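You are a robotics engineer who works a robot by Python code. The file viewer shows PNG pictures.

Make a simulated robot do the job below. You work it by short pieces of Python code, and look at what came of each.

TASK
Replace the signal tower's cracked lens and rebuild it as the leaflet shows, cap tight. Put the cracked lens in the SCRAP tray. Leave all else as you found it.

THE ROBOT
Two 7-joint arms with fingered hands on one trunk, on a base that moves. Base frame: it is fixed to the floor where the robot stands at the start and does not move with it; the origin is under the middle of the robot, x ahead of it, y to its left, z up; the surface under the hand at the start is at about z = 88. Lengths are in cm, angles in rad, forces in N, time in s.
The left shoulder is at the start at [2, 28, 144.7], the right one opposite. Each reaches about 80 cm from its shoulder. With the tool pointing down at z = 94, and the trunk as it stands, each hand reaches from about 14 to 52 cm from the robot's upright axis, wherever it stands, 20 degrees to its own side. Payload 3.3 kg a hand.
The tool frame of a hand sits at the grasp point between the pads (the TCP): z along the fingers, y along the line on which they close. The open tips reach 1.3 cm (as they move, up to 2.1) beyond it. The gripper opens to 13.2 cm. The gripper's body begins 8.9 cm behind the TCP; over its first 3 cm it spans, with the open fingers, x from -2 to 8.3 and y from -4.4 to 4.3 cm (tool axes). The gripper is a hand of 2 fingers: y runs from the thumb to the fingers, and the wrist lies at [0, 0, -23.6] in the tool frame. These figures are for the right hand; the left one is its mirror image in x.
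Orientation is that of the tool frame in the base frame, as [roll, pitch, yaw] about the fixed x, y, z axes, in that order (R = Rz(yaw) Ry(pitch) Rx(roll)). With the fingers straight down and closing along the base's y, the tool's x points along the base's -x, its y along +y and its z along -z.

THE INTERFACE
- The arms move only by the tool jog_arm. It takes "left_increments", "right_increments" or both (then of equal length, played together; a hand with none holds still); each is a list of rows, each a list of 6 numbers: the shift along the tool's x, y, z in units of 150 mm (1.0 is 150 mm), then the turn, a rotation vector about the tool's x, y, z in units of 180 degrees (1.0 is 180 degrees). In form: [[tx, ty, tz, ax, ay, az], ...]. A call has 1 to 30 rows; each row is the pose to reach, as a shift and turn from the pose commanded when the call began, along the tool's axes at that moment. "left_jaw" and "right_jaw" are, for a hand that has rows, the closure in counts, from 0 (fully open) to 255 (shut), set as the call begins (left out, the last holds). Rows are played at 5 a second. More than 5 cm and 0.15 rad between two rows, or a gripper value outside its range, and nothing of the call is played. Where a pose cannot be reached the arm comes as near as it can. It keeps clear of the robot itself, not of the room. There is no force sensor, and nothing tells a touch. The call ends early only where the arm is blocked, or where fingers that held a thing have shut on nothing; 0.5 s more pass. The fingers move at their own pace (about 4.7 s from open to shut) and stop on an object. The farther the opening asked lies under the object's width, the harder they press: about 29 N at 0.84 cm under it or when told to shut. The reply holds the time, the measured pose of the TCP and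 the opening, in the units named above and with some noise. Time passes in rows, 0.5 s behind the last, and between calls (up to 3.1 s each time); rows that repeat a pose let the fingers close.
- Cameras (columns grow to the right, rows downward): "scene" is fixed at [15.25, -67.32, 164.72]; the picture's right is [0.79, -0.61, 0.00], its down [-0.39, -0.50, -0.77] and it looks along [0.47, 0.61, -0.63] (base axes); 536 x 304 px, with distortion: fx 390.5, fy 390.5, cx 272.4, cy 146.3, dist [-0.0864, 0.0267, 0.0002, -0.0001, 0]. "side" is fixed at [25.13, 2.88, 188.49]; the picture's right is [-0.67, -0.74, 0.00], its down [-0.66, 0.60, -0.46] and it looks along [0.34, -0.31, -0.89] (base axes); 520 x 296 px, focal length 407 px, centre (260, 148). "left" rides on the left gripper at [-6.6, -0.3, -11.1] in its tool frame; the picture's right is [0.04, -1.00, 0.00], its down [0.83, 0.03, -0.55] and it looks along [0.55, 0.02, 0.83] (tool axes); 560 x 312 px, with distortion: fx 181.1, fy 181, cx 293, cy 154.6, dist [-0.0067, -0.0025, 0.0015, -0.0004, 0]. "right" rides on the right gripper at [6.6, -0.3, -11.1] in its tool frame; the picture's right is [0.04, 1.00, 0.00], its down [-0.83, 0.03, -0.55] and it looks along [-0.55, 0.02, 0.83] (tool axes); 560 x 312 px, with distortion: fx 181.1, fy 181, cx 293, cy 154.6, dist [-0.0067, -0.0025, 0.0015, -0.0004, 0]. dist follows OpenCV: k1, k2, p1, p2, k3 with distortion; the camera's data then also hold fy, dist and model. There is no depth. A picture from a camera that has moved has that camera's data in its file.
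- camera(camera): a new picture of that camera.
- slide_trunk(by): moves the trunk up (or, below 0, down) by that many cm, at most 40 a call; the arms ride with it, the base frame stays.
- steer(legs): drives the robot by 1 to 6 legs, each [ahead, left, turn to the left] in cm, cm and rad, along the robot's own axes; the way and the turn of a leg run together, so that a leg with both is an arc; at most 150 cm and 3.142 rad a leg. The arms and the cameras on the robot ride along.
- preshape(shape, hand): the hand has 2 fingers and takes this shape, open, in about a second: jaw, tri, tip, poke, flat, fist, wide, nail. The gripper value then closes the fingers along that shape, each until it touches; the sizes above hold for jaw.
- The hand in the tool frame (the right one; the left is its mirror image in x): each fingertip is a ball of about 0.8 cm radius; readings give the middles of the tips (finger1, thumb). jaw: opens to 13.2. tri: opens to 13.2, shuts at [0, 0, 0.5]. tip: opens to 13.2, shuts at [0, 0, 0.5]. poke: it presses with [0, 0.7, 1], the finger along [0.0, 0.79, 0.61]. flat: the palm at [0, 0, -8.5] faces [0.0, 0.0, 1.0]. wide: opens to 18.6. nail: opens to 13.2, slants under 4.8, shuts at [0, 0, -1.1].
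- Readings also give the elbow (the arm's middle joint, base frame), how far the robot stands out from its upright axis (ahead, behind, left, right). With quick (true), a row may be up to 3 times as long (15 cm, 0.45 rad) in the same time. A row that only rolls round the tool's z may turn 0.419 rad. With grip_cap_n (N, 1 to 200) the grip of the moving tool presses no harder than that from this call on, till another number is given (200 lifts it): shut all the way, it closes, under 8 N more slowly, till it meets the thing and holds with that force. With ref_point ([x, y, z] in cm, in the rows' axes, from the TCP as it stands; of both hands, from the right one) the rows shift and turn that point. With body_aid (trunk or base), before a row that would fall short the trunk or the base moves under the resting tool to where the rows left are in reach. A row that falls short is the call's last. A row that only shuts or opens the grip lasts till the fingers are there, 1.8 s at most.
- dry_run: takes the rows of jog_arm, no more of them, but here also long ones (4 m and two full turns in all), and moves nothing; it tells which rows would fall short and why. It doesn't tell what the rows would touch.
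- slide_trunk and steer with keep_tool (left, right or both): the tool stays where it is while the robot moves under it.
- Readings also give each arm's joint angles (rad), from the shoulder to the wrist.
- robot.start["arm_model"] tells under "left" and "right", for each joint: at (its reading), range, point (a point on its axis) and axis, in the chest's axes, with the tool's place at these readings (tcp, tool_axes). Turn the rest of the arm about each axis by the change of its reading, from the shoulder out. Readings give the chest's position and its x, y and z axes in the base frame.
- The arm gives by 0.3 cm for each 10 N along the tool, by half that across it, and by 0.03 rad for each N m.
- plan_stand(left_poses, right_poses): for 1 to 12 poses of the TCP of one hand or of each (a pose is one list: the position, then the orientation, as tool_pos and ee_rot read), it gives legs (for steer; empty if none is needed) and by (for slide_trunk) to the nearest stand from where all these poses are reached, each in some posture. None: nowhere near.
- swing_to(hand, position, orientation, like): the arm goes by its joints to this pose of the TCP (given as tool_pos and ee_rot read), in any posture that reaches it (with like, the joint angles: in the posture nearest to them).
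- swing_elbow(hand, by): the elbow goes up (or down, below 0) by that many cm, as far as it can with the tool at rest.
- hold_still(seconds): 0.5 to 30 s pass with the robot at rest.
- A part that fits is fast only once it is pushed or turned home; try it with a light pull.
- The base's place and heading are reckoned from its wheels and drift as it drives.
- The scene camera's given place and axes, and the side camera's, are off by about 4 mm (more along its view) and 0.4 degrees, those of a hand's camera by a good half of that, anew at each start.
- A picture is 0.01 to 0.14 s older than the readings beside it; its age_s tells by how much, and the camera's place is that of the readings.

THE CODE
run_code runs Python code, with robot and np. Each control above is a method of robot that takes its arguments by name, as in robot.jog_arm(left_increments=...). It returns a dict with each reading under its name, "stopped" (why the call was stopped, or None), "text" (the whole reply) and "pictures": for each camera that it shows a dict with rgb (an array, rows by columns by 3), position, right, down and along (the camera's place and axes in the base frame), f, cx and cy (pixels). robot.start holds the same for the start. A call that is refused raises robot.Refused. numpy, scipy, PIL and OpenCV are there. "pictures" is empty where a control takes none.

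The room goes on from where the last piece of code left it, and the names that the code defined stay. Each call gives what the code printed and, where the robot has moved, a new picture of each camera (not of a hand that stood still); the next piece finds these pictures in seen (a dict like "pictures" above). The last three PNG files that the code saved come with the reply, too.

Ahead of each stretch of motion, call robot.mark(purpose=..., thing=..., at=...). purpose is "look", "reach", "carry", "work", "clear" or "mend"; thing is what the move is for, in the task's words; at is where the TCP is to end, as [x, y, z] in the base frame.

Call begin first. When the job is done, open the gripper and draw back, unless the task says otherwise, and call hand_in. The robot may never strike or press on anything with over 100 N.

Request:
begin()

```text
The code runs in /workdir/runs/start0.
clock: 0.0
left_tool_pos: [34.75, -0.66, 125.38]
left_ee_rot: [-3.142, 0.001, -3.141]
left_width: 13.2
left_shape: jaw
left_fingertips: [[0.02, 7.43, 0.55], [-0.02, -7.51, 0.55]]
left_joint angles: [2.033, -0.211, -1.724, 1.367, -1.414, 0.492, -1.56]
left_elbow: [27.21, 19.43, 157.14]
right_tool_pos: [30.78, -35.08, 131.74]
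right_ee_rot: [3.139, 0.001, 3.14]
right_width: 13.2
right_shape: jaw
right_fingertips: [[-0.04, 7.36, 0.44], [0.01, -7.39, 0.56]]
right_joint angles: [-0.354, 2.403, 0.627, 2.142, -1.173, 0.682, 1.129]
right_elbow: [12.22, -46.49, 165.23]
trunk travel left (down, up): [-72.8, 3.3]
robot x, y, heading: [0.32, -0.11, 0.002]
stands out: [43.8, 28.0, 33.9, 54.0]
chest position: [0.48, -0.31, 144.71]
chest axes: [[1.0, 0.0, -0.0033], [0.0, 1.0, 0.0019], [0.0033, -0.0019, 1.0]]
at 0 s; pictures: scene, right, left, side
```

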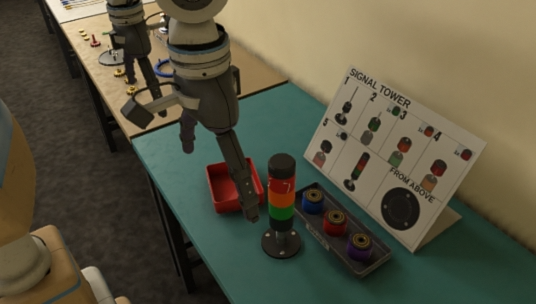

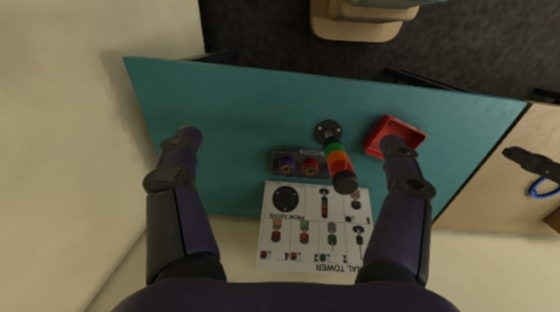

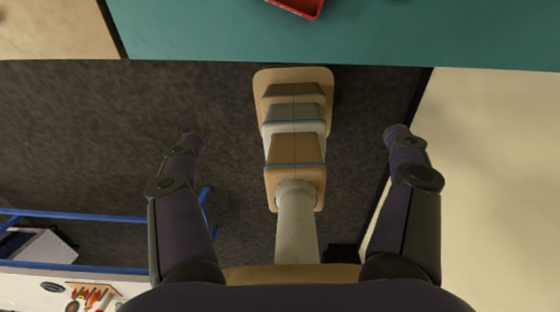

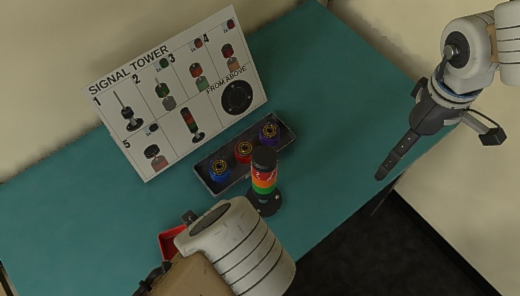

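```python
from PIL import Image
import cv2, json
print(robot.start.keys())
print(robot.start['arm_model'])
def up(pic,box=None,s=4,name='a.png',rot=0):
    im=pic['rgb'] if isinstance(pic,dict) else pic
    im=np.asarray(im).astype(np.uint8)
    if box: im=im[box[1]:box[3],box[0]:box[2]]
    im=cv2.resize(im,None,fx=s,fy=s,interpolation=cv2.INTER_CUBIC)
    if rot: im=np.rot90(im,rot)
    Image.fromarray(im).save(name)
P=robot.start['pictures']
for k,v in P.items(): print(k,{a:b for a,b in v.items() if a!='rgb'})
up(P['scene'],(290,50,500,260),5,'a.png')
up(P['side'],(70,0,300,230),5,'b.png')
up(P['right'],(240,100,440,290),5,'c.png',2)
```

```text
dict_keys(['stopped', 'text', 'clock', 'left_tool_pos', 'left_ee_rot', 'left_width', 'left_shape', 'left_fingertips', 'left_joint angles', 'left_elbow', 'right_tool_pos', 'right_ee_rot', 'right_width', 'right_shape', 'right_fingertips', 'right_joint angles', 'right_elbow', 'trunk travel left (down, up)', 'robot x, y, heading', 'stands out', 'chest position', 'chest axes', 'pictures', 'arm_model'])
{'left': {'at': [2.03401, -0.21066, -1.72526, 1.36694, -1.41372, 0.49183, -1.55998], 'range': [[-1.15192, 2.96706], [-0.40143, 2.56563], [-2.56563, 2.56563], [0.03491, 2.51327], [-1.46608, 1.46608], [-2.00713, 2.00713], [-3.00197, 3.00197]], 'point': [[1.54, 21.69, 0.06], [1.54, 28.29, 0.04], [9.17, 26.47, 3.89], [26.65, 19.49, 12.21], [30.4, -0.11, 10.9], [33.78, -0.17, 4.68], [33.81, -0.18, -0.82]], 'axis': [[0.0, -1.0, 0.0019], [-0.4496, 0.0017, 0.8932], [-0.8735, 0.2082, -0.4401], [0.473, 0.1488, -0.8684], [-0.8788, 0.0082, -0.4772], [0.0109, 0.9999, -0.0028], [-0.0057, 0.0029, 1.0]], 'slides': [False, False, False, False, False, False, False], 'tcp': [33.92, -0.24, -18.96], 'tool_axes': [[-1.0, 0.0, -0.0057], [0.0, 1.0, -0.0029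], [0.0057, -0.0029, -1.0]]}, 'right': {'at': [-0.35378, 2.40349, 0.62727, 2.14169, -1.17286, 0.68207, 1.12923], 'range': [[-1.15192, 2.96706], [-0.40143, 2.56563], [-2.56563, 2.56563], [0.03491, 2.51327], [-1.46608, 1.46608], [-2.00713, 2.00713], [-3.00197, 3.00197]], 'point': [[1.54, -21.15, 0.14], [1.54, -27.75, 0.15], [3.76, -33.62, 6.23], [11.48, -46.08, 20.67], [25.67, -32.59, 16.56], [29.73, -34.51, 11.09], [29.76, -34.53, 5.59]], 'axis': [[0.0, -1.0, 0.0019], [-0.9391, 0.0006, 0.3435], [0.2541, -0.6717, 0.6959], [-0.364, 0.6002, 0.7122], [0.698, -0.3305, 0.6353], [0.4275, 0.904, 0.0006], [0.006, -0.0022, -1.0]], 'slides': [False, False, False, False, False, False, False], 'tcp': [29.87, -34.56, -12.54], 'tool_axes': [[-1.0, 0.0001, -0.006], [0.0002, 1.0, -0.0022], [0.006, -0.0022, -1.0]]}}
scene {'position': array([ 15.25, -67.32, 164.72]), 'right': array([ 0.7928, -0.6095,  0.    ]), 'down': array([-0.3858, -0.5018, -0.7741]), 'along': array([ 0.4718,  0.6137, -0.633 ]), 'f': 390.5, 'cx': 272.4, 'cy': 146.3, 'fy': 390.5, 'dist': array([-0.0864,  0.0267,  0.0002, -0.0001,  0.    ]), 'model': 'radial', 'age_s': 0.1}
right {'position': array([ 24.23, -35.26, 142.74]), 'right': array([-0.0405,  0.9992,  0.0022]), 'down': array([0.8332, 0.0326, 0.552 ]), 'along': array([ 0.5514,  0.0241, -0.8339]), 'f': 181.1, 'cx': 293.0, 'cy': 154.6, 'fy': 181.0, 'dist': array([-0.0067, -0.0025,  0.0015, -0.0004,  0.    ]), 'model': 'radial', 'age_s': 0.034}
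left {'position': array([ 41.26,  -1.04, 136.52]), 'right': array([-0.0405, -0.9992, -0.0021]), 'down': array([-0.8324,  0.0326,  0.5531]), 'along': array([-0.5526,  0.0242, -0.8331]), 'f': 181.1, 'cx': 293.0, 'cy': 154.6, 'fy': 181.0, 'dist': array([-0.0067, -0.0025,  0.0015, -0.0004,  0.    ]), 'model': 'radial', 'age_s': 0.055}
side {'position': array([ 25.13,   2.88, 188.49]), 'right': array([-0.6741, -0.7387,  0.    ]), 'down': array([-0.6553,  0.5979, -0.4616]), 'along': array([ 0.341 , -0.3111, -0.8871]), 'f': 406.6, 'cx': 260.0, 'cy': 148.0, 'age_s': 0.085}
at 0 s; pictures: a.png, b.png, c.png
```

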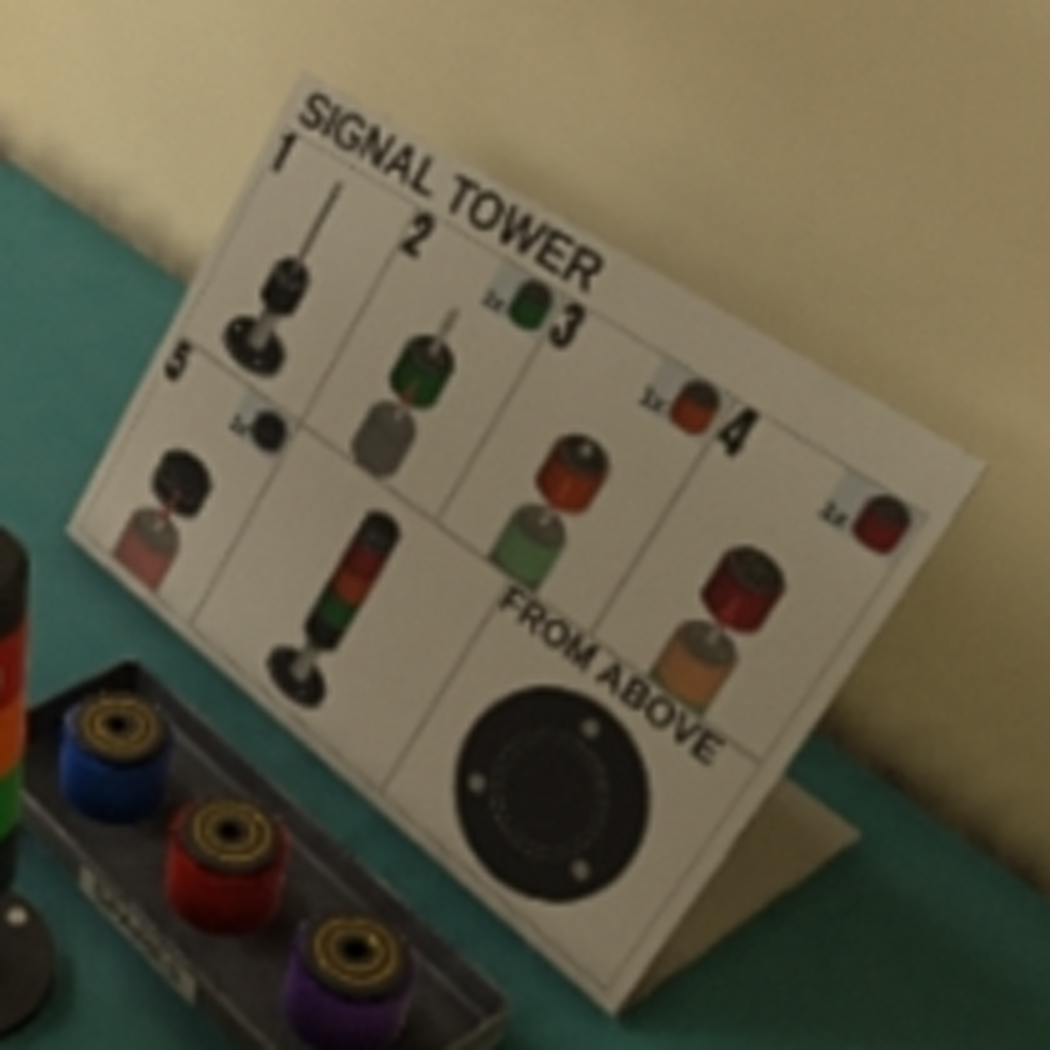

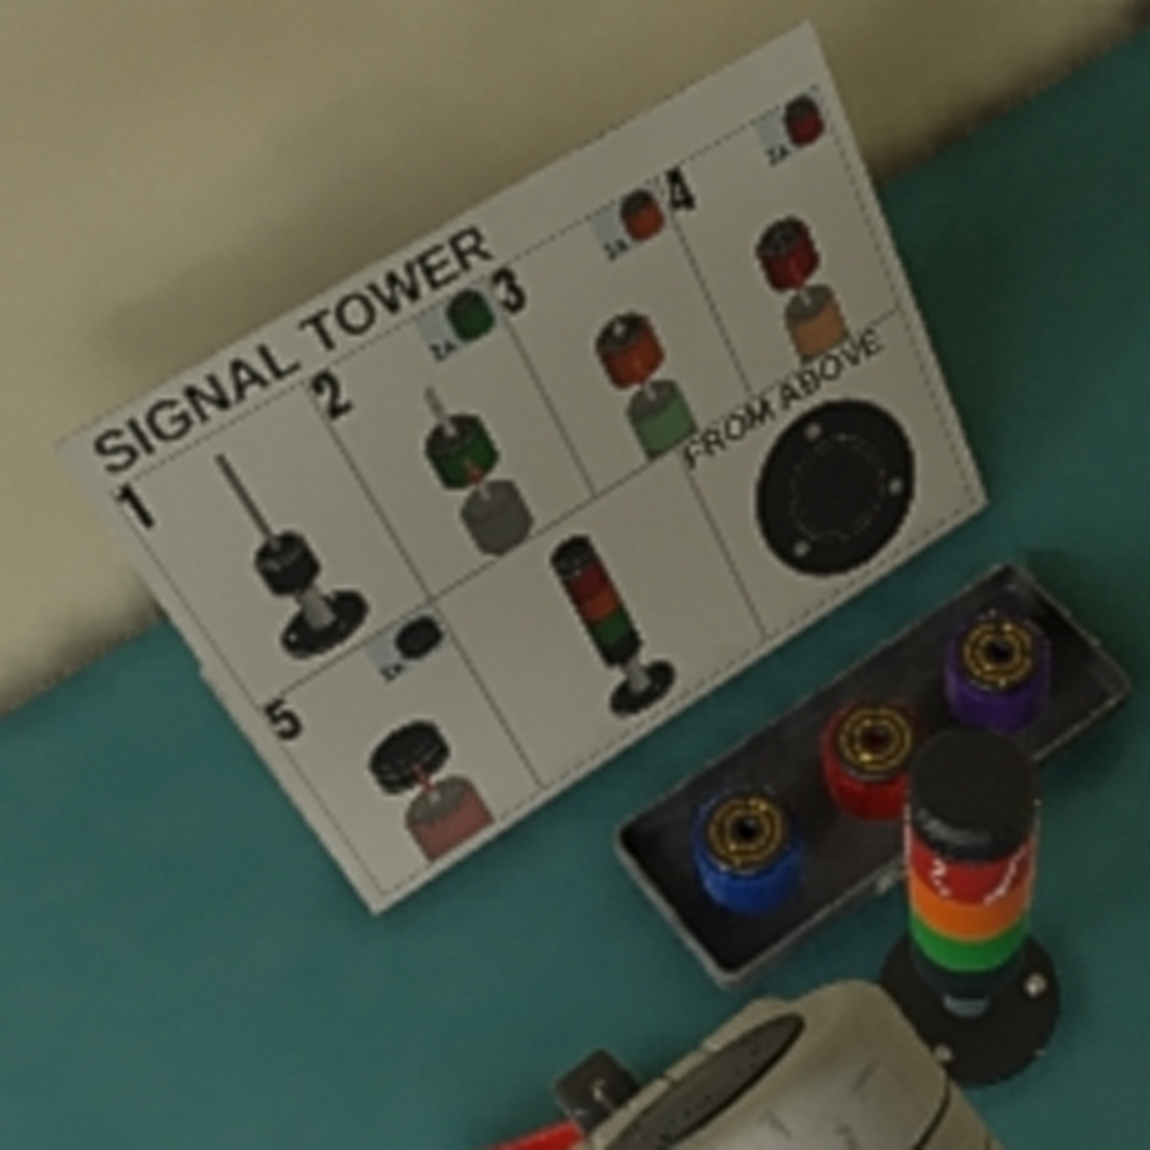

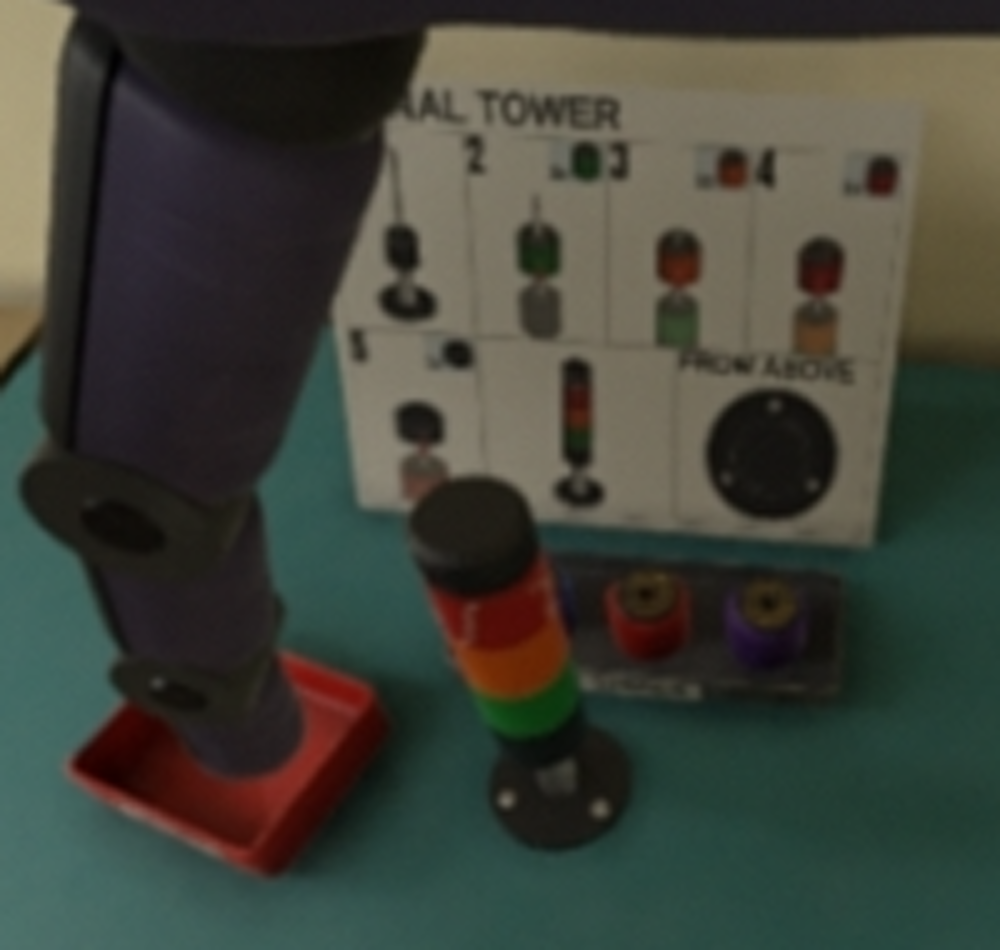

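```python
def avg(cam,n=8):
    ps=[robot.camera(camera=cam)['pictures'][cam] for i in range(n)]
    p=dict(ps[-1]); p['rgb']=np.mean([q['rgb'].astype(float) for q in ps],0)
    return p
A={c:avg(c) for c in ['scene','side','right']}
def up(pic,box=None,s=4,name='a.png',rot=0,g=1.0,pts=None):
    im=pic['rgb'] if isinstance(pic,dict) else pic
    im=np.asarray(im).astype(np.float32)
    if box is None: box=(0,0,im.shape[1],im.shape[0])
    im=im[box[1]:box[3],box[0]:box[2]]
    im=cv2.resize(im,None,fx=s,fy=s,interpolation=cv2.INTER_CUBIC)
    im=np.ascontiguousarray((255*(np.clip(im,0,255)/255)**g).astype(np.uint8))
    if pts is not None:
        for u,v in pts:
            cv2.circle(im,(int(round((u-box[0]+.5)*s-.5)),int(round((v-box[1]+.5)*s-.5))),1,(0,255,255),-1)
    if rot: im=np.rot90(im,rot)
    Image.fromarray(im).save(name)
up(A['scene'],(200,140,400,290),6,'a.png',g=0.7)
up(A['side'],(180,100,310,230),8,'b.png',g=0.7)
up(A['right'],(260,100,440,210),7,'c.png',g=0.7)
print(robot.camera(camera='side')['text'])
```

```text
taken
at 0 s; pictures: a.png, b.png, c.png
```

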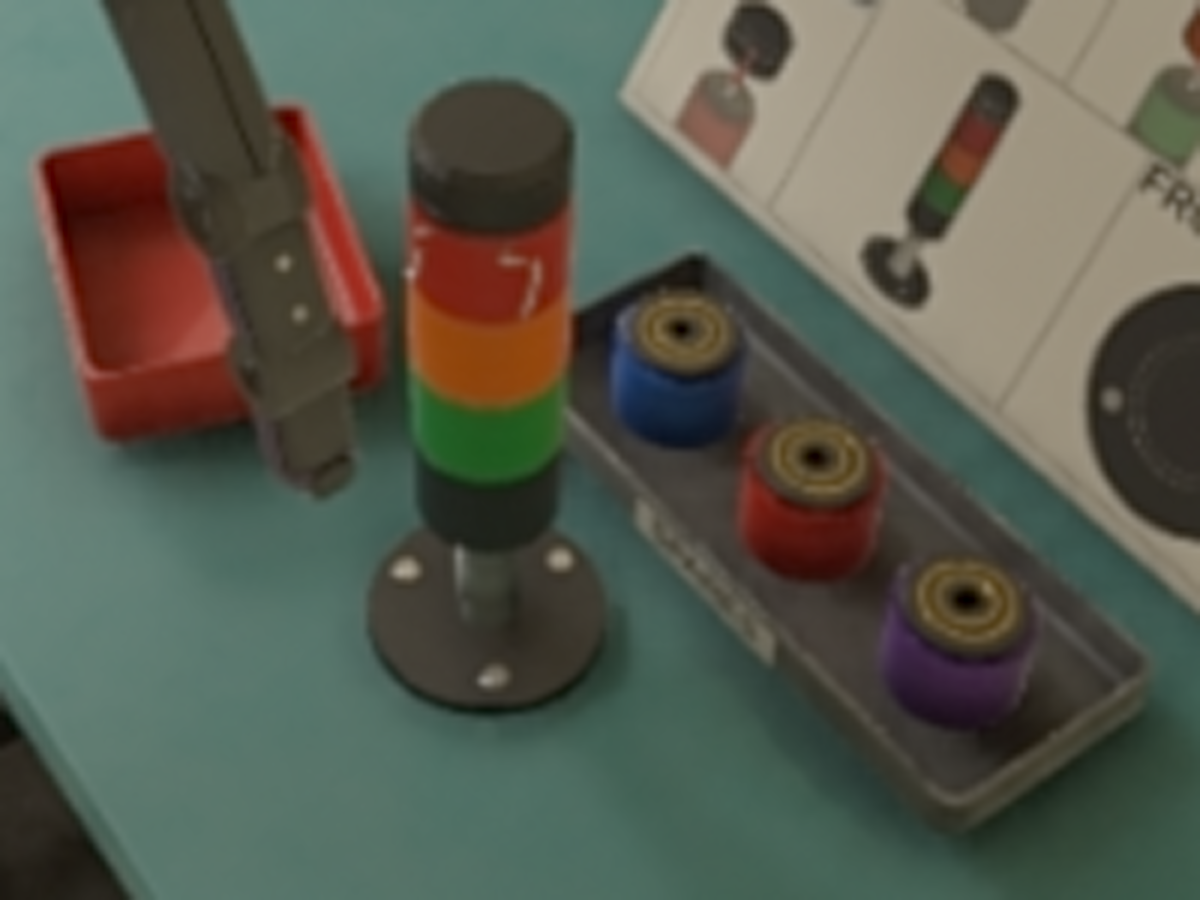

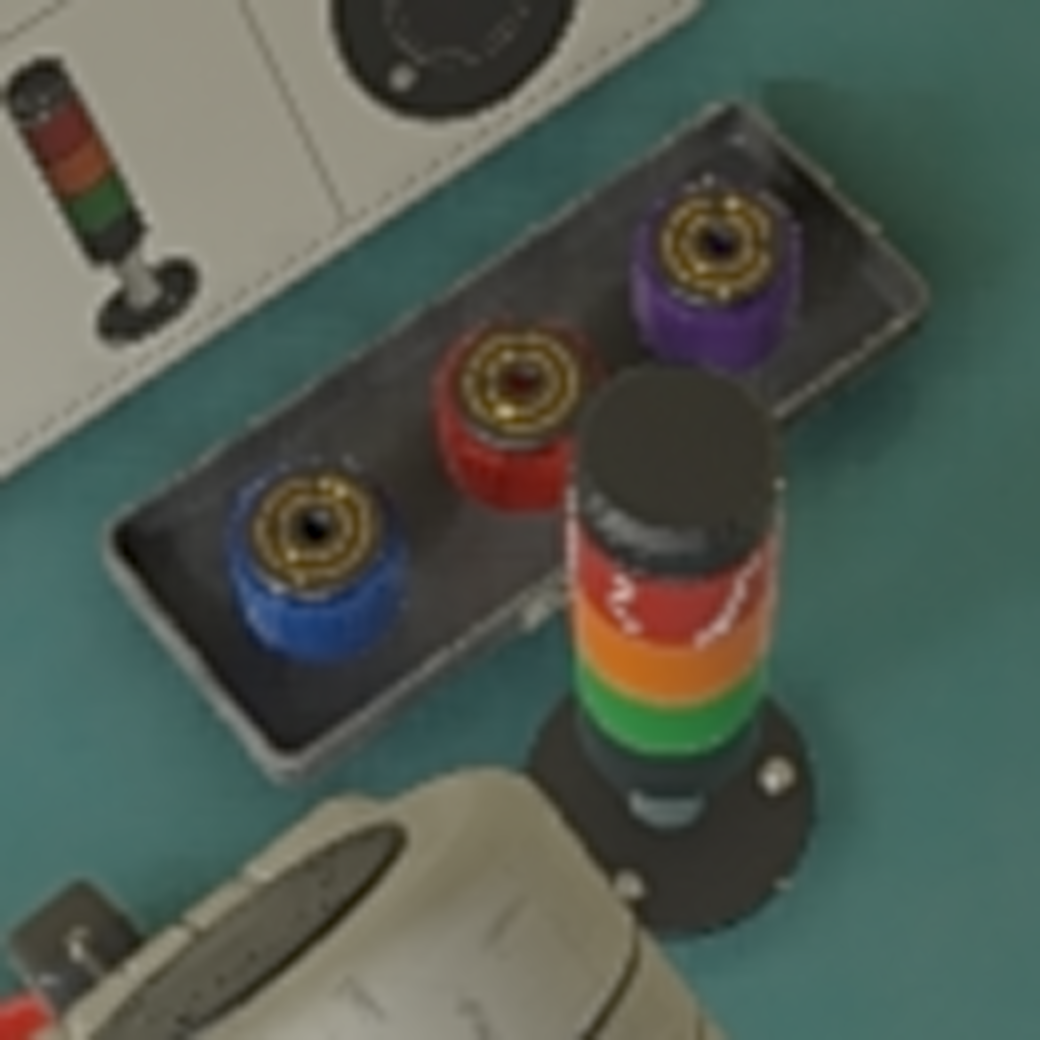

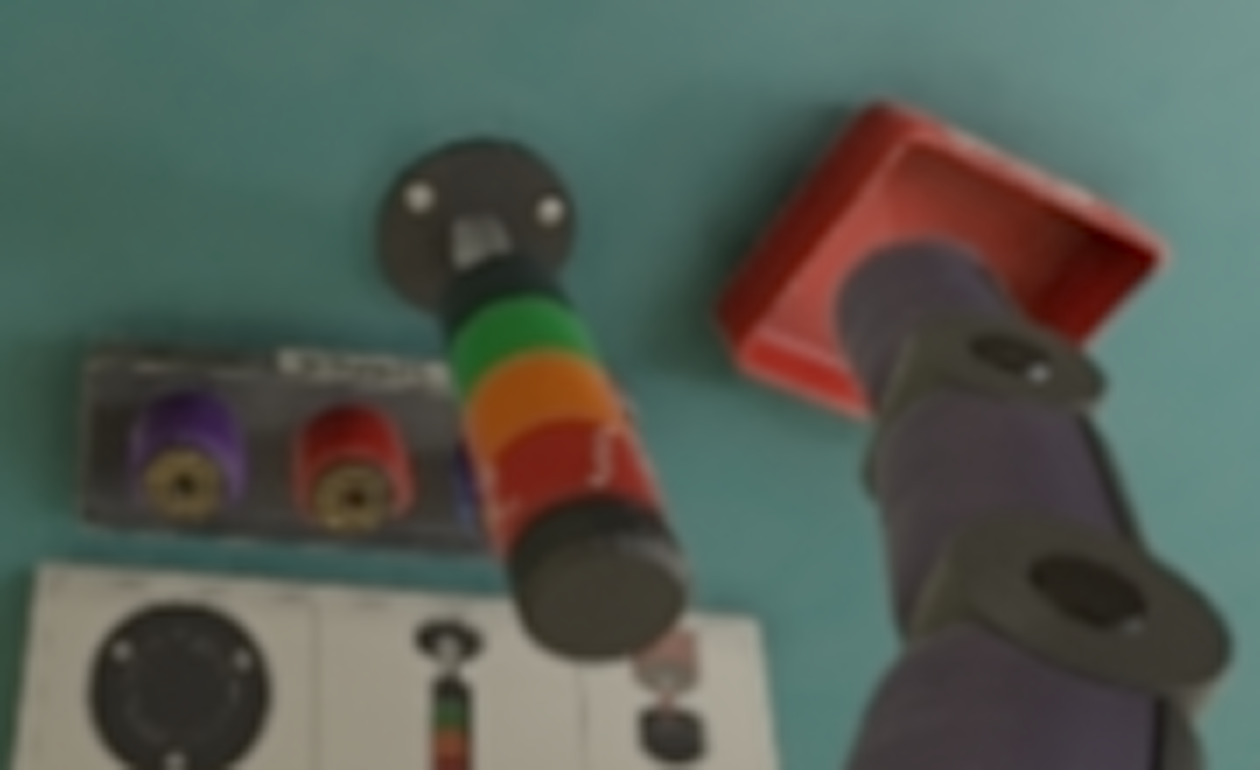

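```python
from scipy.spatial.transform import Rotation as Rot
from scipy.optimize import least_squares
np.set_printoptions(precision=2,suppress=True,linewidth=150)
def KD(p):
    K=np.array([[p['f'],0,p['cx']],[0,p.get('fy',p['f']),p['cy']],[0,0,1.]]); D=np.array(p.get('dist',np.zeros(5)),float); return K,D
def Rc(p): return np.array([p['right'],p['down'],p['along']],float)
def ray(p,uv):
    K,D=KD(p); x=cv2.undistortPoints(np.array([[uv]],float),K,D)[0,0]
    d=Rc(p).T@np.array([x[0],x[1],1]); return np.array(p['position'],float),d/np.linalg.norm(d)
def proj(p,X):
    K,D=KD(p); X=np.atleast_2d(X).astype(float); c=(X-p['position'])@Rc(p).T
    return cv2.projectPoints(c,np.zeros(3),np.zeros(3),K,D)[0][:,0]
def tri(obs):
    M=np.zeros((3,3));b=np.zeros(3)
    for p,uv in obs:
        o,d=ray(p,uv);Q=np.eye(3)-np.outer(d,d);M+=Q;b+=Q@o
    X=np.linalg.solve(M,b)
    return X,[proj(p,X)[0]-uv for p,uv in obs]
def atz(p,uv,z):
    o,d=ray(p,uv);return o+d*(z-o[2])/d[2]
def px(xy,box,s): return np.array([box[0]+(xy[0]+.5)/s-.5,box[1]+(xy[1]+.5)/s-.5])
sc=lambda x,y:(A['scene'],px((x,y),(200,140),6))
sd=lambda x,y:(A['side'],px((x,y),(180,100),8))
rt=lambda x,y:(A['right'],px((x,y),(260,100),7))
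F={'cap':[sc(491,128),sd(678,447),rt(603,600)],
'blue':[sc(682,329),sd(315,528)],
'red':[sc(816,457),sd(520,382),rt(355,497)],
'purple':[sc(967,598),sd(718,243),rt(184,484)],
's1':[sc(493,677),sd(775,775),rt(418,195)],
's2':[sc(405,568),sd(627,885),rt(550,209)],
'trayA':[sc(88,375),rt(885,100)],'trayB':[sc(35,158),rt(1168,250)],'trayC':[sc(381,318),rt(715,318)]}
for k,v in F.items(): print(k,*tri(v))
print(atz(*sc(560,558),89),atz(*sc(300,105),92))
```

```text
cap [ 51.74 -22.63 113.59] [array([-0.43,  1.  ]), array([0.12, 1.74]), array([-0.68,  2.27])]
blue [ 65.2  -19.3   92.99] [array([ 0.05, -0.02]), array([-0.01,  0.05])]
red [ 64.68 -27.61  92.49] [array([-0.83,  0.91]), array([-0.12,  1.29]), array([-0.71,  1.52])]
purple [ 64.25 -36.21  92.43] [array([-0.91,  1.37]), array([-0.12,  0.94]), array([-0.43,  1.57])]
s1 [ 49.83 -25.61  88.34] [array([-0.78,  0.76]), array([0.41, 1.4 ]), array([-0.58,  1.78])]
s2 [ 50.2  -19.43  88.61] [array([-0.83,  0.52]), array([0.43, 1.64]), array([-0.86,  1.84])]
trayA [ 41.37 -10.    97.25] [array([-3.21,  1.95]), array([-1.08,  3.21])]
trayB [50.78 11.17 88.48] [array([-0.68,  0.75]), array([-0.03,  0.84])]
trayC [ 53.78 -11.96  93.48] [array([-3.48,  3.85]), array([-0.14,  4.  ])]
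[ 55.52 -23.08  89.  ] [61.35  3.3  92.  ]
at 0 s; pictures: none, as the robot has not moved
```

```python
A['left']=avg('left',4)
for uv in [(123,57),(300,73),(529,101),(433,222),(160,165),(250,219)]: print('right',uv,atz(A['right'],uv,88))
for uv in [(130,60),(300,64),(555,71)]: print('left',uv,atz(A['left'],uv,88))
for uv in [(132,140),(232,303),(288,82),(535,252)]: print('scene',uv,atz(A['scene'],uv,88))
for uv in [(318,2),(420,85),(300,260),(1,184)]: print('side',uv,atz(A['side'],uv,88))
print('wall floor',atz(A['right'],(203,45),0),atz(A['right'],(198,2),0),atz(A['left'],(430,70),0),atz(A['left'],(362,235),0))
print('base front',atz(A['left'],(255,72),25),atz(A['left'],(332,70),25))
print(tri([(A['left'],np.array([333,69])),(A['right'],np.array([313,38]))]))
for uv in [sc(35,158),sc(300,105),sc(381,318),sc(88,375)]: print('tray',atz(*uv,92))
for uv in [rt(1168,250),rt(740,365),rt(915,130)]: print('tray',atz(*uv,92))
pi=np.pi
def D(x,y,z,yaw=pi): return [x,y,z,pi,0,yaw]
print(robot.plan_stand(right_poses=[D(51.8,-22.7,112),D(51.8,-22.7,120),D(64.7,-27.6,91),D(54,0,93)]))
print(robot.plan_stand(right_poses=[D(51.8,-22.7,112),D(51.8,-22.7,120)],left_poses=[D(51.8,-22.7,108),D(51.8,-22.7,118),D(64.7,-27.6,91),D(54,0,93)]))
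print(robot.plan_stand(left_poses=[D(51.8,-22.7,112),D(51.8,-22.7,120)],right_poses=[D(51.8,-22.7,108),D(51.8,-22.7,118),D(64.7,-27.6,91),D(54,0,93)]))
print(robot.plan_stand(right_poses=[D(51.8,-22.7,112),D(51.8,-22.7,120)]))
up(A['left'],None,2,'a.png',g=0.7);up(A['right'],None,2,'b.png',g=0.7);up(A['scene'],None,2,'c.png',g=0.7)
```

```text
right (123, 57) [ 30.64 -80.61  88.  ]
right (300, 73) [ 32.96 -32.83  88.  ]
right (529, 101) [37.49 38.54 88.  ]
right (433, 222) [96.9  35.88 88.  ]
right (160, 165) [ 67.02 -83.61  88.  ]
right (250, 219) [ 97.76 -52.54  88.  ]
left (130, 60) [38.05 38.49 88.  ]
left (300, 64) [35.33 -2.4  88.  ]
left (555, 71) [ 31.94 -66.58  88.  ]
scene (132, 140) [38.74 36.99 88.  ]
scene (232, 303) [ 33.99 -29.01  88.  ]
scene (288, 82) [101.39  34.75  88.  ]
scene (535, 252) [ 98.05 -63.27  88.  ]
side (318, 2) [ 92.02 -85.05  88.  ]
side (420, 85) [ 46.97 -82.68  88.  ]
side (300, 260) [ 34.46 -18.83  88.  ]
side (1, 184) [102.27  25.88  88.  ]
wall floor [ 31.9 -95.6   0. ] [  9.04 -93.55   0.  ] [ 17.61 -94.98   0.  ] [-176.47  -80.6     0.  ]
base front [24.55 21.5  25.  ] [ 23.86 -22.17  25.  ]
(array([ 24.43, -23.47,  22.32]), [array([ 0.5 , -0.91]), array([ 0.52, -0.98])])
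tray [49.45  7.7  92.  ]
tray [61.35  3.3  92.  ]
tray [ 56.09 -10.26  92.  ]
tray [44.38 -5.46 92.  ]
tray [48.76  8.03 92.  ]
tray [55.67 -9.76 92.  ]
tray [43.61 -5.38 92.  ]
{'stopped': None, 'text': 'legs: [[15.0, 0.0, 0.0], [0.0, 0.0, 0.262]]\nby: -20.0', 'legs': [[15.0, 0.0, 0.0], [0.0, 0.0, 0.262]], 'by': -20.0, 'pictures': {}}
{'stopped': None, 'text': 'legs: None\nby: None', 'legs': None, 'by': None, 'pictures': {}}
{'stopped': None, 'text': 'legs: None\nby: None', 'legs': None, 'by': None, 'pictures': {}}
{'stopped': None, 'text': 'legs: [[7.5, 0.0, 0.0]]\nby: 0.0', 'legs': [[7.5, 0.0, 0.0]], 'by': 0.0, 'pictures': {}}
at 0 s; pictures: scene, side, a.png, b.png, c.png
```

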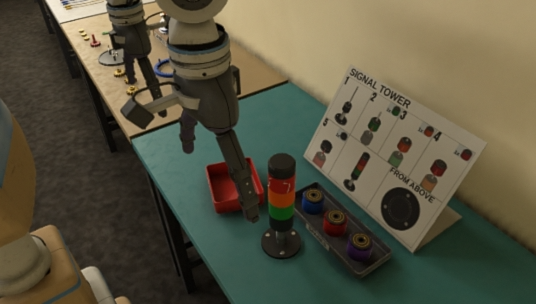

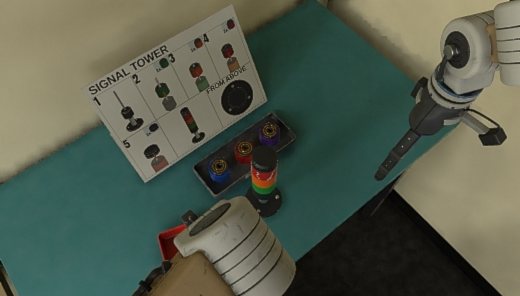

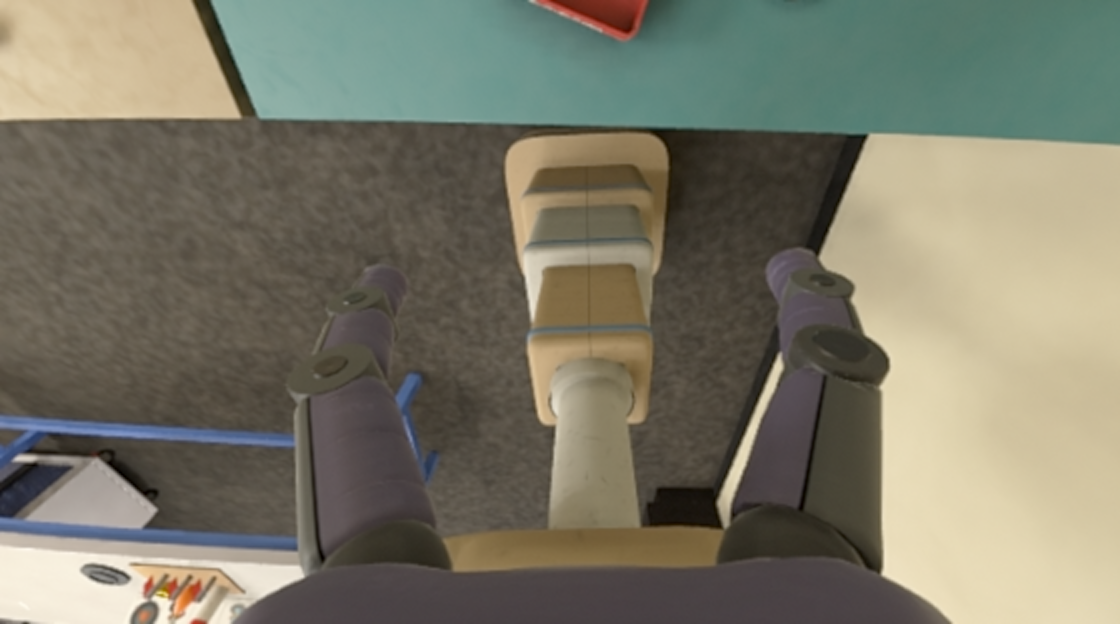

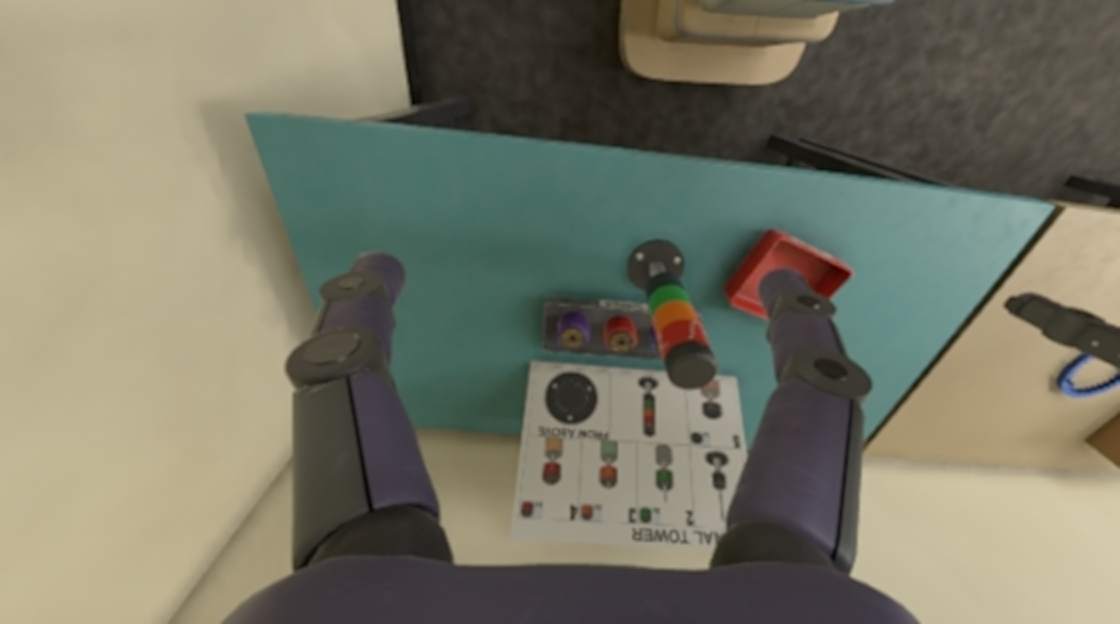

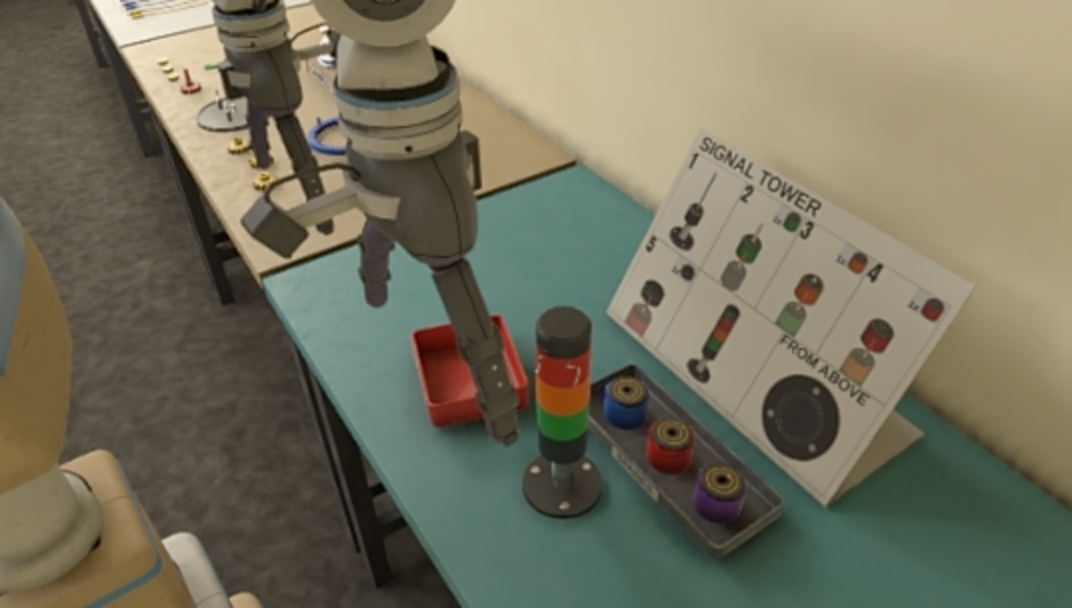

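```python
AM=robot.start['arm_model']
def fk(h,q,full=False):
    m=AM[h];R=np.eye(3);t=np.zeros(3);pts=[];axs=[]
    for i in range(7):
        p=np.array(m['point'][i]);a=np.array(m['axis'][i]);a=a/np.linalg.norm(a)
        pts.append(R@p+t);axs.append(R@a)
        th=q[i]-m['at'][i];K=np.array([[0,-a[2],a[1]],[a[2],0,-a[0]],[-a[1],a[0],0]])
        Ri=np.eye(3)+np.sin(th)*K+(1-np.cos(th))*K@K
        t=t+R@(p-Ri@p);R=R@Ri
    P=R@np.array(m['tcp'])+t;Rt=R@np.array(m['tool_axes']).T
    return (P,Rt,np.array(pts),np.array(axs)) if full else (P,Rt)
S=robot.start
def chest(S): return np.array(S['chest position']),np.array(S['chest axes']).T
for h in ['left','right']:
    P_,R_=fk(h,S[h+'_joint angles']);c,C=chest(S);print(C@P_+c,S[h+'_tool_pos'],(C@R_).round(3))
    print(fk(h,np.zeros(7),True))
print(tri([(A['left'],np.array([264.5,166])),(A['scene'],np.array([53,226]))]))
print(tri([(A['left'],np.array([263,122])),(A['scene'],np.array([96,268]))]))
print(tri([(A['left'],np.array([263,97])),(A['scene'],np.array([127,298]))]))
# leaflet corners
for a,b in [((350.5,64),(80.5,88)),((487,142),(231.5,3.5)),((303,155),(145,182)),((413,252.5),(267,100.5))]:
    print('leaf',tri([(A['scene'],np.array(a)),(A['side'],np.array(b))]))
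print(robot.dry_run(right_increments=[[0,0,0.3,0,0,0],[-0.5,0,0.3,0,0,0.5]]))
```

```text
[ 34.28  -0.55 125.62] [34.75, -0.66, 125.38] [[-1.  0.  0.]
 [ 0.  1. -0.]
 [-0. -0. -1.]]
(array([  1.78,  28.14, -79.59]), array([[-0.,  1.,  0.],
       [ 1.,  0., -0.],
       [-0.,  0., -1.]]), array([[  1.54,  21.69,   0.06],
       [  1.53,  28.29,   0.05],
       [  1.57,  28.27,  -8.69],
       [  4.46,  28.23, -29.06],
       [  1.69,  28.2 , -48.87],
       [  1.71,  28.19, -55.95],
       [  1.73,  28.18, -61.45]]), array([[ 0., -1.,  0.],
       [ 1.,  0.,  0.],
       [-0.,  0.,  1.],
       [-0., -1.,  0.],
       [ 1.,  0.,  0.],
       [ 0., -1.,  0.],
       [-0.,  0.,  1.]]))
[ 30.29 -34.85 131.99] [30.78, -35.08, 131.74] [[-1.  0.  0.]
 [ 0.  1. -0.]
 [-0. -0. -1.]]
(array([  1.8 , -27.87, -79.48]), array([[-0.,  1.,  0.],
       [ 1.,  0., -0.],
       [-0.,  0., -1.]]), array([[  1.54, -21.15,   0.14],
       [  1.54, -27.75,   0.15],
       [  1.57, -27.76,  -8.59],
       [  4.47, -27.79, -28.96],
       [  1.69, -27.83, -48.77],
       [  1.72, -27.84, -55.85],
       [  1.74, -27.84, -61.35]]), array([[ 0., -1.,  0.],
       [-1., -0., -0.],
       [ 0., -0., -1.],
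       [ 0., -1.,  0.],
       [-1., -0., -0.],
       [ 0., -1.,  0.],
       [ 0., -0., -1.]]))
(array([ 9.35,  8.79, 94.21]), [array([-0.28,  0.47]), array([0.64, 0.28])])
(array([13.14, 12.01, 69.94]), [array([ 0.16, -0.33]), array([-0.56, -0.09])])
(array([16.73, 14.71, 46.01]), [array([ 0.55, -1.26]), array([-2.12, -0.13])])
leaf (array([ 91.25,  -3.7 , 114.82]), [array([ 0.06, -0.03]), array([-0.01,  0.08])])
leaf (array([ 88.59, -45.3 , 114.9 ]), [array([-0.78,  0.6 ]), array([-0.17, -0.81])])
leaf (array([76.4 , -2.73, 89.01]), [array([-0.05,  0.05]), array([-0.06, -0.07])])
leaf (array([ 74.17, -44.58,  88.27]), [array([-0.71,  0.45]), array([-0.24, -0.63])])
{'stopped': None, 'text': 'every row is in reach\nright fingertips at the last pose, as now bent (base frame): [[45.5, -34.9, 126.8], [30.7, -34.9, 126.8]]', 'every row is in reach': '', 'right fingertips at the last pose, as now bent (base frame)': [[45.5, -34.9, 126.8], [30.7, -34.9, 126.8]], 'pictures': {}}
at 0 s; pictures: scene, side
```

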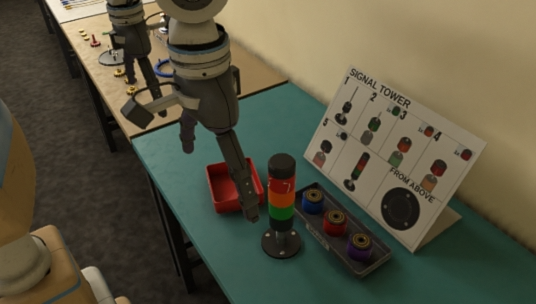

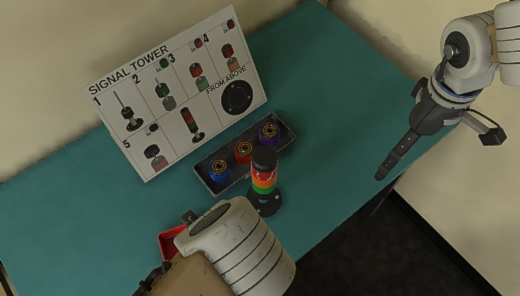

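```python
def circ(c,r,z,n=60):
    t=np.linspace(0,2*pi,n,endpoint=False);return np.c_[c[0]+r*np.cos(t),c[1]+r*np.sin(t),np.full(n,z)]
# heights of boundaries along the near side in scene cam
p=A['scene'];c=atz(*sc(491,128),113.6);print(c,atz(*sc(487,608),88.6))
d=(p['position']-c)[:2];d/=np.linalg.norm(d)
for r in [2.7,2.8]:
  for name,y in [('captop',175),('cap/red',233),('red/or',322),('or/gr',407),('gr/base',483),('basebot',550)]:
    v=px((490,y),(200,140),6)[1]
    zs=np.linspace(88,116,561);vs=proj(p,np.c_[np.full(561,c[0]+r*d[0]),np.full(561,c[1]+r*d[1]),zs])[:,1]
    print(r,name,zs[np.argmin(abs(vs-v))])
dep=lambda p,X:(np.array(X)-p['position'])@p['along']
print('cap dia',(574-410)/6*dep(p,c)/p['f'],'lens',(570-409)/6*dep(p,[c[0],c[1],104])/p['f'],'spare',(885-740)/6*dep(p,[64.7,-27.6,91])/p['f'])
pts=np.vstack([circ(c,2.75,z) for z in [113.6,110.7,106.5,102.3,98.1]])
cs=atz(*sc(816,457),92.8);print(cs)
pts=np.vstack([pts,circ(cs,2.75,88.3),circ(cs,2.75,92.3),circ(cs,2.2,92.8)])
up(p,(255,145,365,265),9,'a.png',g=0.7,pts=proj(p,pts))
def Rtool(az,tilt,h='right'):
    # fingers point toward azimuth az, tilted from straight down; camera on the upper (far) side
    f=np.array([np.cos(az),np.sin(az),0]);z=f*np.sin(tilt)+np.array([0,0,-np.cos(tilt)])
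    x=f*np.cos(tilt)+np.array([0,0,np.sin(tilt)])
    if h=='left':x=-x
    return np.c_[x,np.cross(z,x),z]
def ik(h,P,R,q0,n=60,cen=0.0):
    rg=np.array(AM[h]['range']);q=np.array(q0,float);mid=rg.mean(1);hw=(rg[:,1]-rg[:,0])/2
    for it in range(n):
        p,Rt,pts,axs=fk(h,q,True)
        e=np.r_[(P-p)/20,Rot.from_matrix(R@Rt.T).as_rotvec()]
        J=np.vstack([np.cross(axs,p-pts).T/20,axs.T])
        Jp=J.T@np.linalg.inv(J@J.T+1e-3*np.eye(6));dq=Jp@e
        if cen and it<n-8:
            g=-((q-mid)/hw)**5/hw;g[6]=0;dq+=cen*(np.eye(7)-np.linalg.pinv(J)@J)@g
        dq*=min(1,0.4/max(abs(dq).max(),1e-9));q=np.clip(q+dq,rg[:,0],rg[:,1])
        if not cen and np.linalg.norm(e)<1e-4:break
    return q,np.linalg.norm(e),np.min(np.minimum(q-rg[:,0],rg[:,1]-q)[:6])
def toC(st,P,R):
    C=Rot.from_euler('z',st[2]).as_matrix();return C.T@(np.array(P)-[st[0],st[1],st[3]]),C.T@R
rng=np.random.default_rng(0)
def best(h,st,P,R,k=6):
    P,R=toC(st,P,R);rg=np.array(AM[h]['range']);out=[]
    for i in range(k):
        q0=S[h+'_joint angles'] if i==0 else rng.uniform(rg[:,0],rg[:,1])
        q,e,m=ik(h,P,R,q0,50,0.3)
        if e<5e-3: out.append((round(m,2),q,fk(h,q,True)[2][3]))
    return sorted(out,key=lambda t:-t[0])
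rad=np.radians
for st in [(17,-20,0,144.7),(17,-20,0,135),(17,-20,0,128)]:
    print(st)
    print(' Lcap',best('left',st,[51.8,-22.7,112],Rtool(0,0,'left'))[:1])
    print(' Lcap+',best('left',st,[51.8,-22.7,118],Rtool(0,0,'left'))[:1])
    print(' Rtower',best('right',st,[51.8,-22.7,108.5],Rtool(rad(45),rad(30.7)))[:1])
    print(' Rtower+',best('right',st,[51.8,-22.7,117],Rtool(rad(45),rad(30.7)))[:1])
    print(' Rspare',best('right',st,[64.7,-27.6,90.7],Rtool(rad(40),rad(30.7)))[:1])
    print(' Rscrap',best('right',st,[52.3,-1.5,90.7],Rtool(rad(45),rad(30.7)))[:1])
```

```text
[ 51.98 -22.47 113.6 ] [ 51.84 -22.99  88.6 ]
2.7 captop 114.0
2.7 cap/red 111.4
2.7 red/or 107.25
2.7 or/gr 102.95
2.7 gr/base 98.85
2.7 basebot 95.05
2.8 captop 114.05
2.8 cap/red 111.5
2.8 red/or 107.35
2.8 or/gr 103.05
2.8 gr/base 99.0
2.8 basebot 95.15
cap dia 5.404806654216229 lens 5.723507509976288 spare 5.8403149509176275
[ 64.83 -27.7   92.8 ]
(17, -20, 0, 144.7)
 Lcap [(np.float64(0.04), array([ 1.78, -0.36, -2.02,  1.22, -1.13,  0.36, -1.52]), array([27.55, 15.61,  4.39]))]
 Lcap+ [(np.float64(0.05), array([ 1.98, -0.35, -2.02,  1.3 , -1.09,  0.52, -1.46]), array([26.34, 15.99,  9.52]))]
 Rtower [(np.float64(0.49), array([ 1.52,  0.24, -1.96,  2.03, -0.87, -0.64, -2.32]), array([ 30.38, -31.99,  -2.35]))]
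 Rtower+ [(np.float64(0.03), array([ 0.36, -0.04, -0.8 ,  2.19,  0.53, -1.98,  1.18]), array([ 13.63, -24.46, -26.29]))]
 Rspare [(np.float64(0.45), array([ 0.46,  0.04, -0.54,  0.97, -0.47, -0.74,  1.86]), array([ 16.75, -27.61, -24.84]))]
 Rscrap []
(17, -20, 0, 135)
 Lcap [(np.float64(0.06), array([ 2.09, -0.34, -2.02,  1.31, -1.07,  0.63, -1.44]), array([25.14, 16.14, 12.34]))]
 Lcap+ [(np.float64(0.06), array([ 2.27, -0.34, -2.04,  1.29, -1.03,  0.83, -1.44]), array([22.62, 16.1 , 16.26]))]
 Rtower [(np.float64(0.33), array([ 1.92,  0.19, -1.97,  2.19, -0.89, -0.39, -2.01]), array([ 29.21, -30.78,   9.16]))]
 Rtower+ [(np.float64(0.3), array([ 2.26,  0.22, -1.96,  2.22, -0.8 , -0.1 , -1.91]), array([ 24.64, -31.37,  17.73]))]
 Rspare [(np.float64(0.74), array([ 1.2 ,  0.34, -1.76,  1.39, -0.65, -0.41, -3.  ]), array([ 27.84, -34.85, -10.53]))]
 Rscrap []
(17, -20, 0, 128)
 Lcap [(np.float64(0.05), array([ 2.3 , -0.35, -2.05,  1.28, -1.02,  0.86, -1.44]), array([22.14, 16.05, 16.84]))]
 Lcap+ [(np.float64(0.03), array([ 2.47, -0.38, -2.14,  1.2 , -0.93,  1.1 , -1.44]), array([18.93, 15.41, 19.73]))]
 Rtower [(np.float64(0.3), array([ 2.06,  0.25, -1.8 ,  2.21, -1.  , -0.18, -1.95]), array([ 27.3 , -32.31,  13.26]))]
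 Rtower+ [(np.float64(0.37), array([ 2.29,  0.3 , -1.71,  2.15, -1.  ,  0.12, -1.94]), array([ 23.35, -33.65,  18.73]))]
 Rspare [(np.float64(0.13), array([ 0.42, -0.27,  0.08,  1.53, -1.  , -1.49,  1.85]), array([ 15.56, -20.17, -24.38]))]
 Rscrap [(np.float64(0.01), array([ 0.77, -0.39, -1.09,  1.13, -0.87, -1.16,  2.9 ]), array([ 20.67, -14.36, -17.48]))]
at 0 s; pictures: a.png
```

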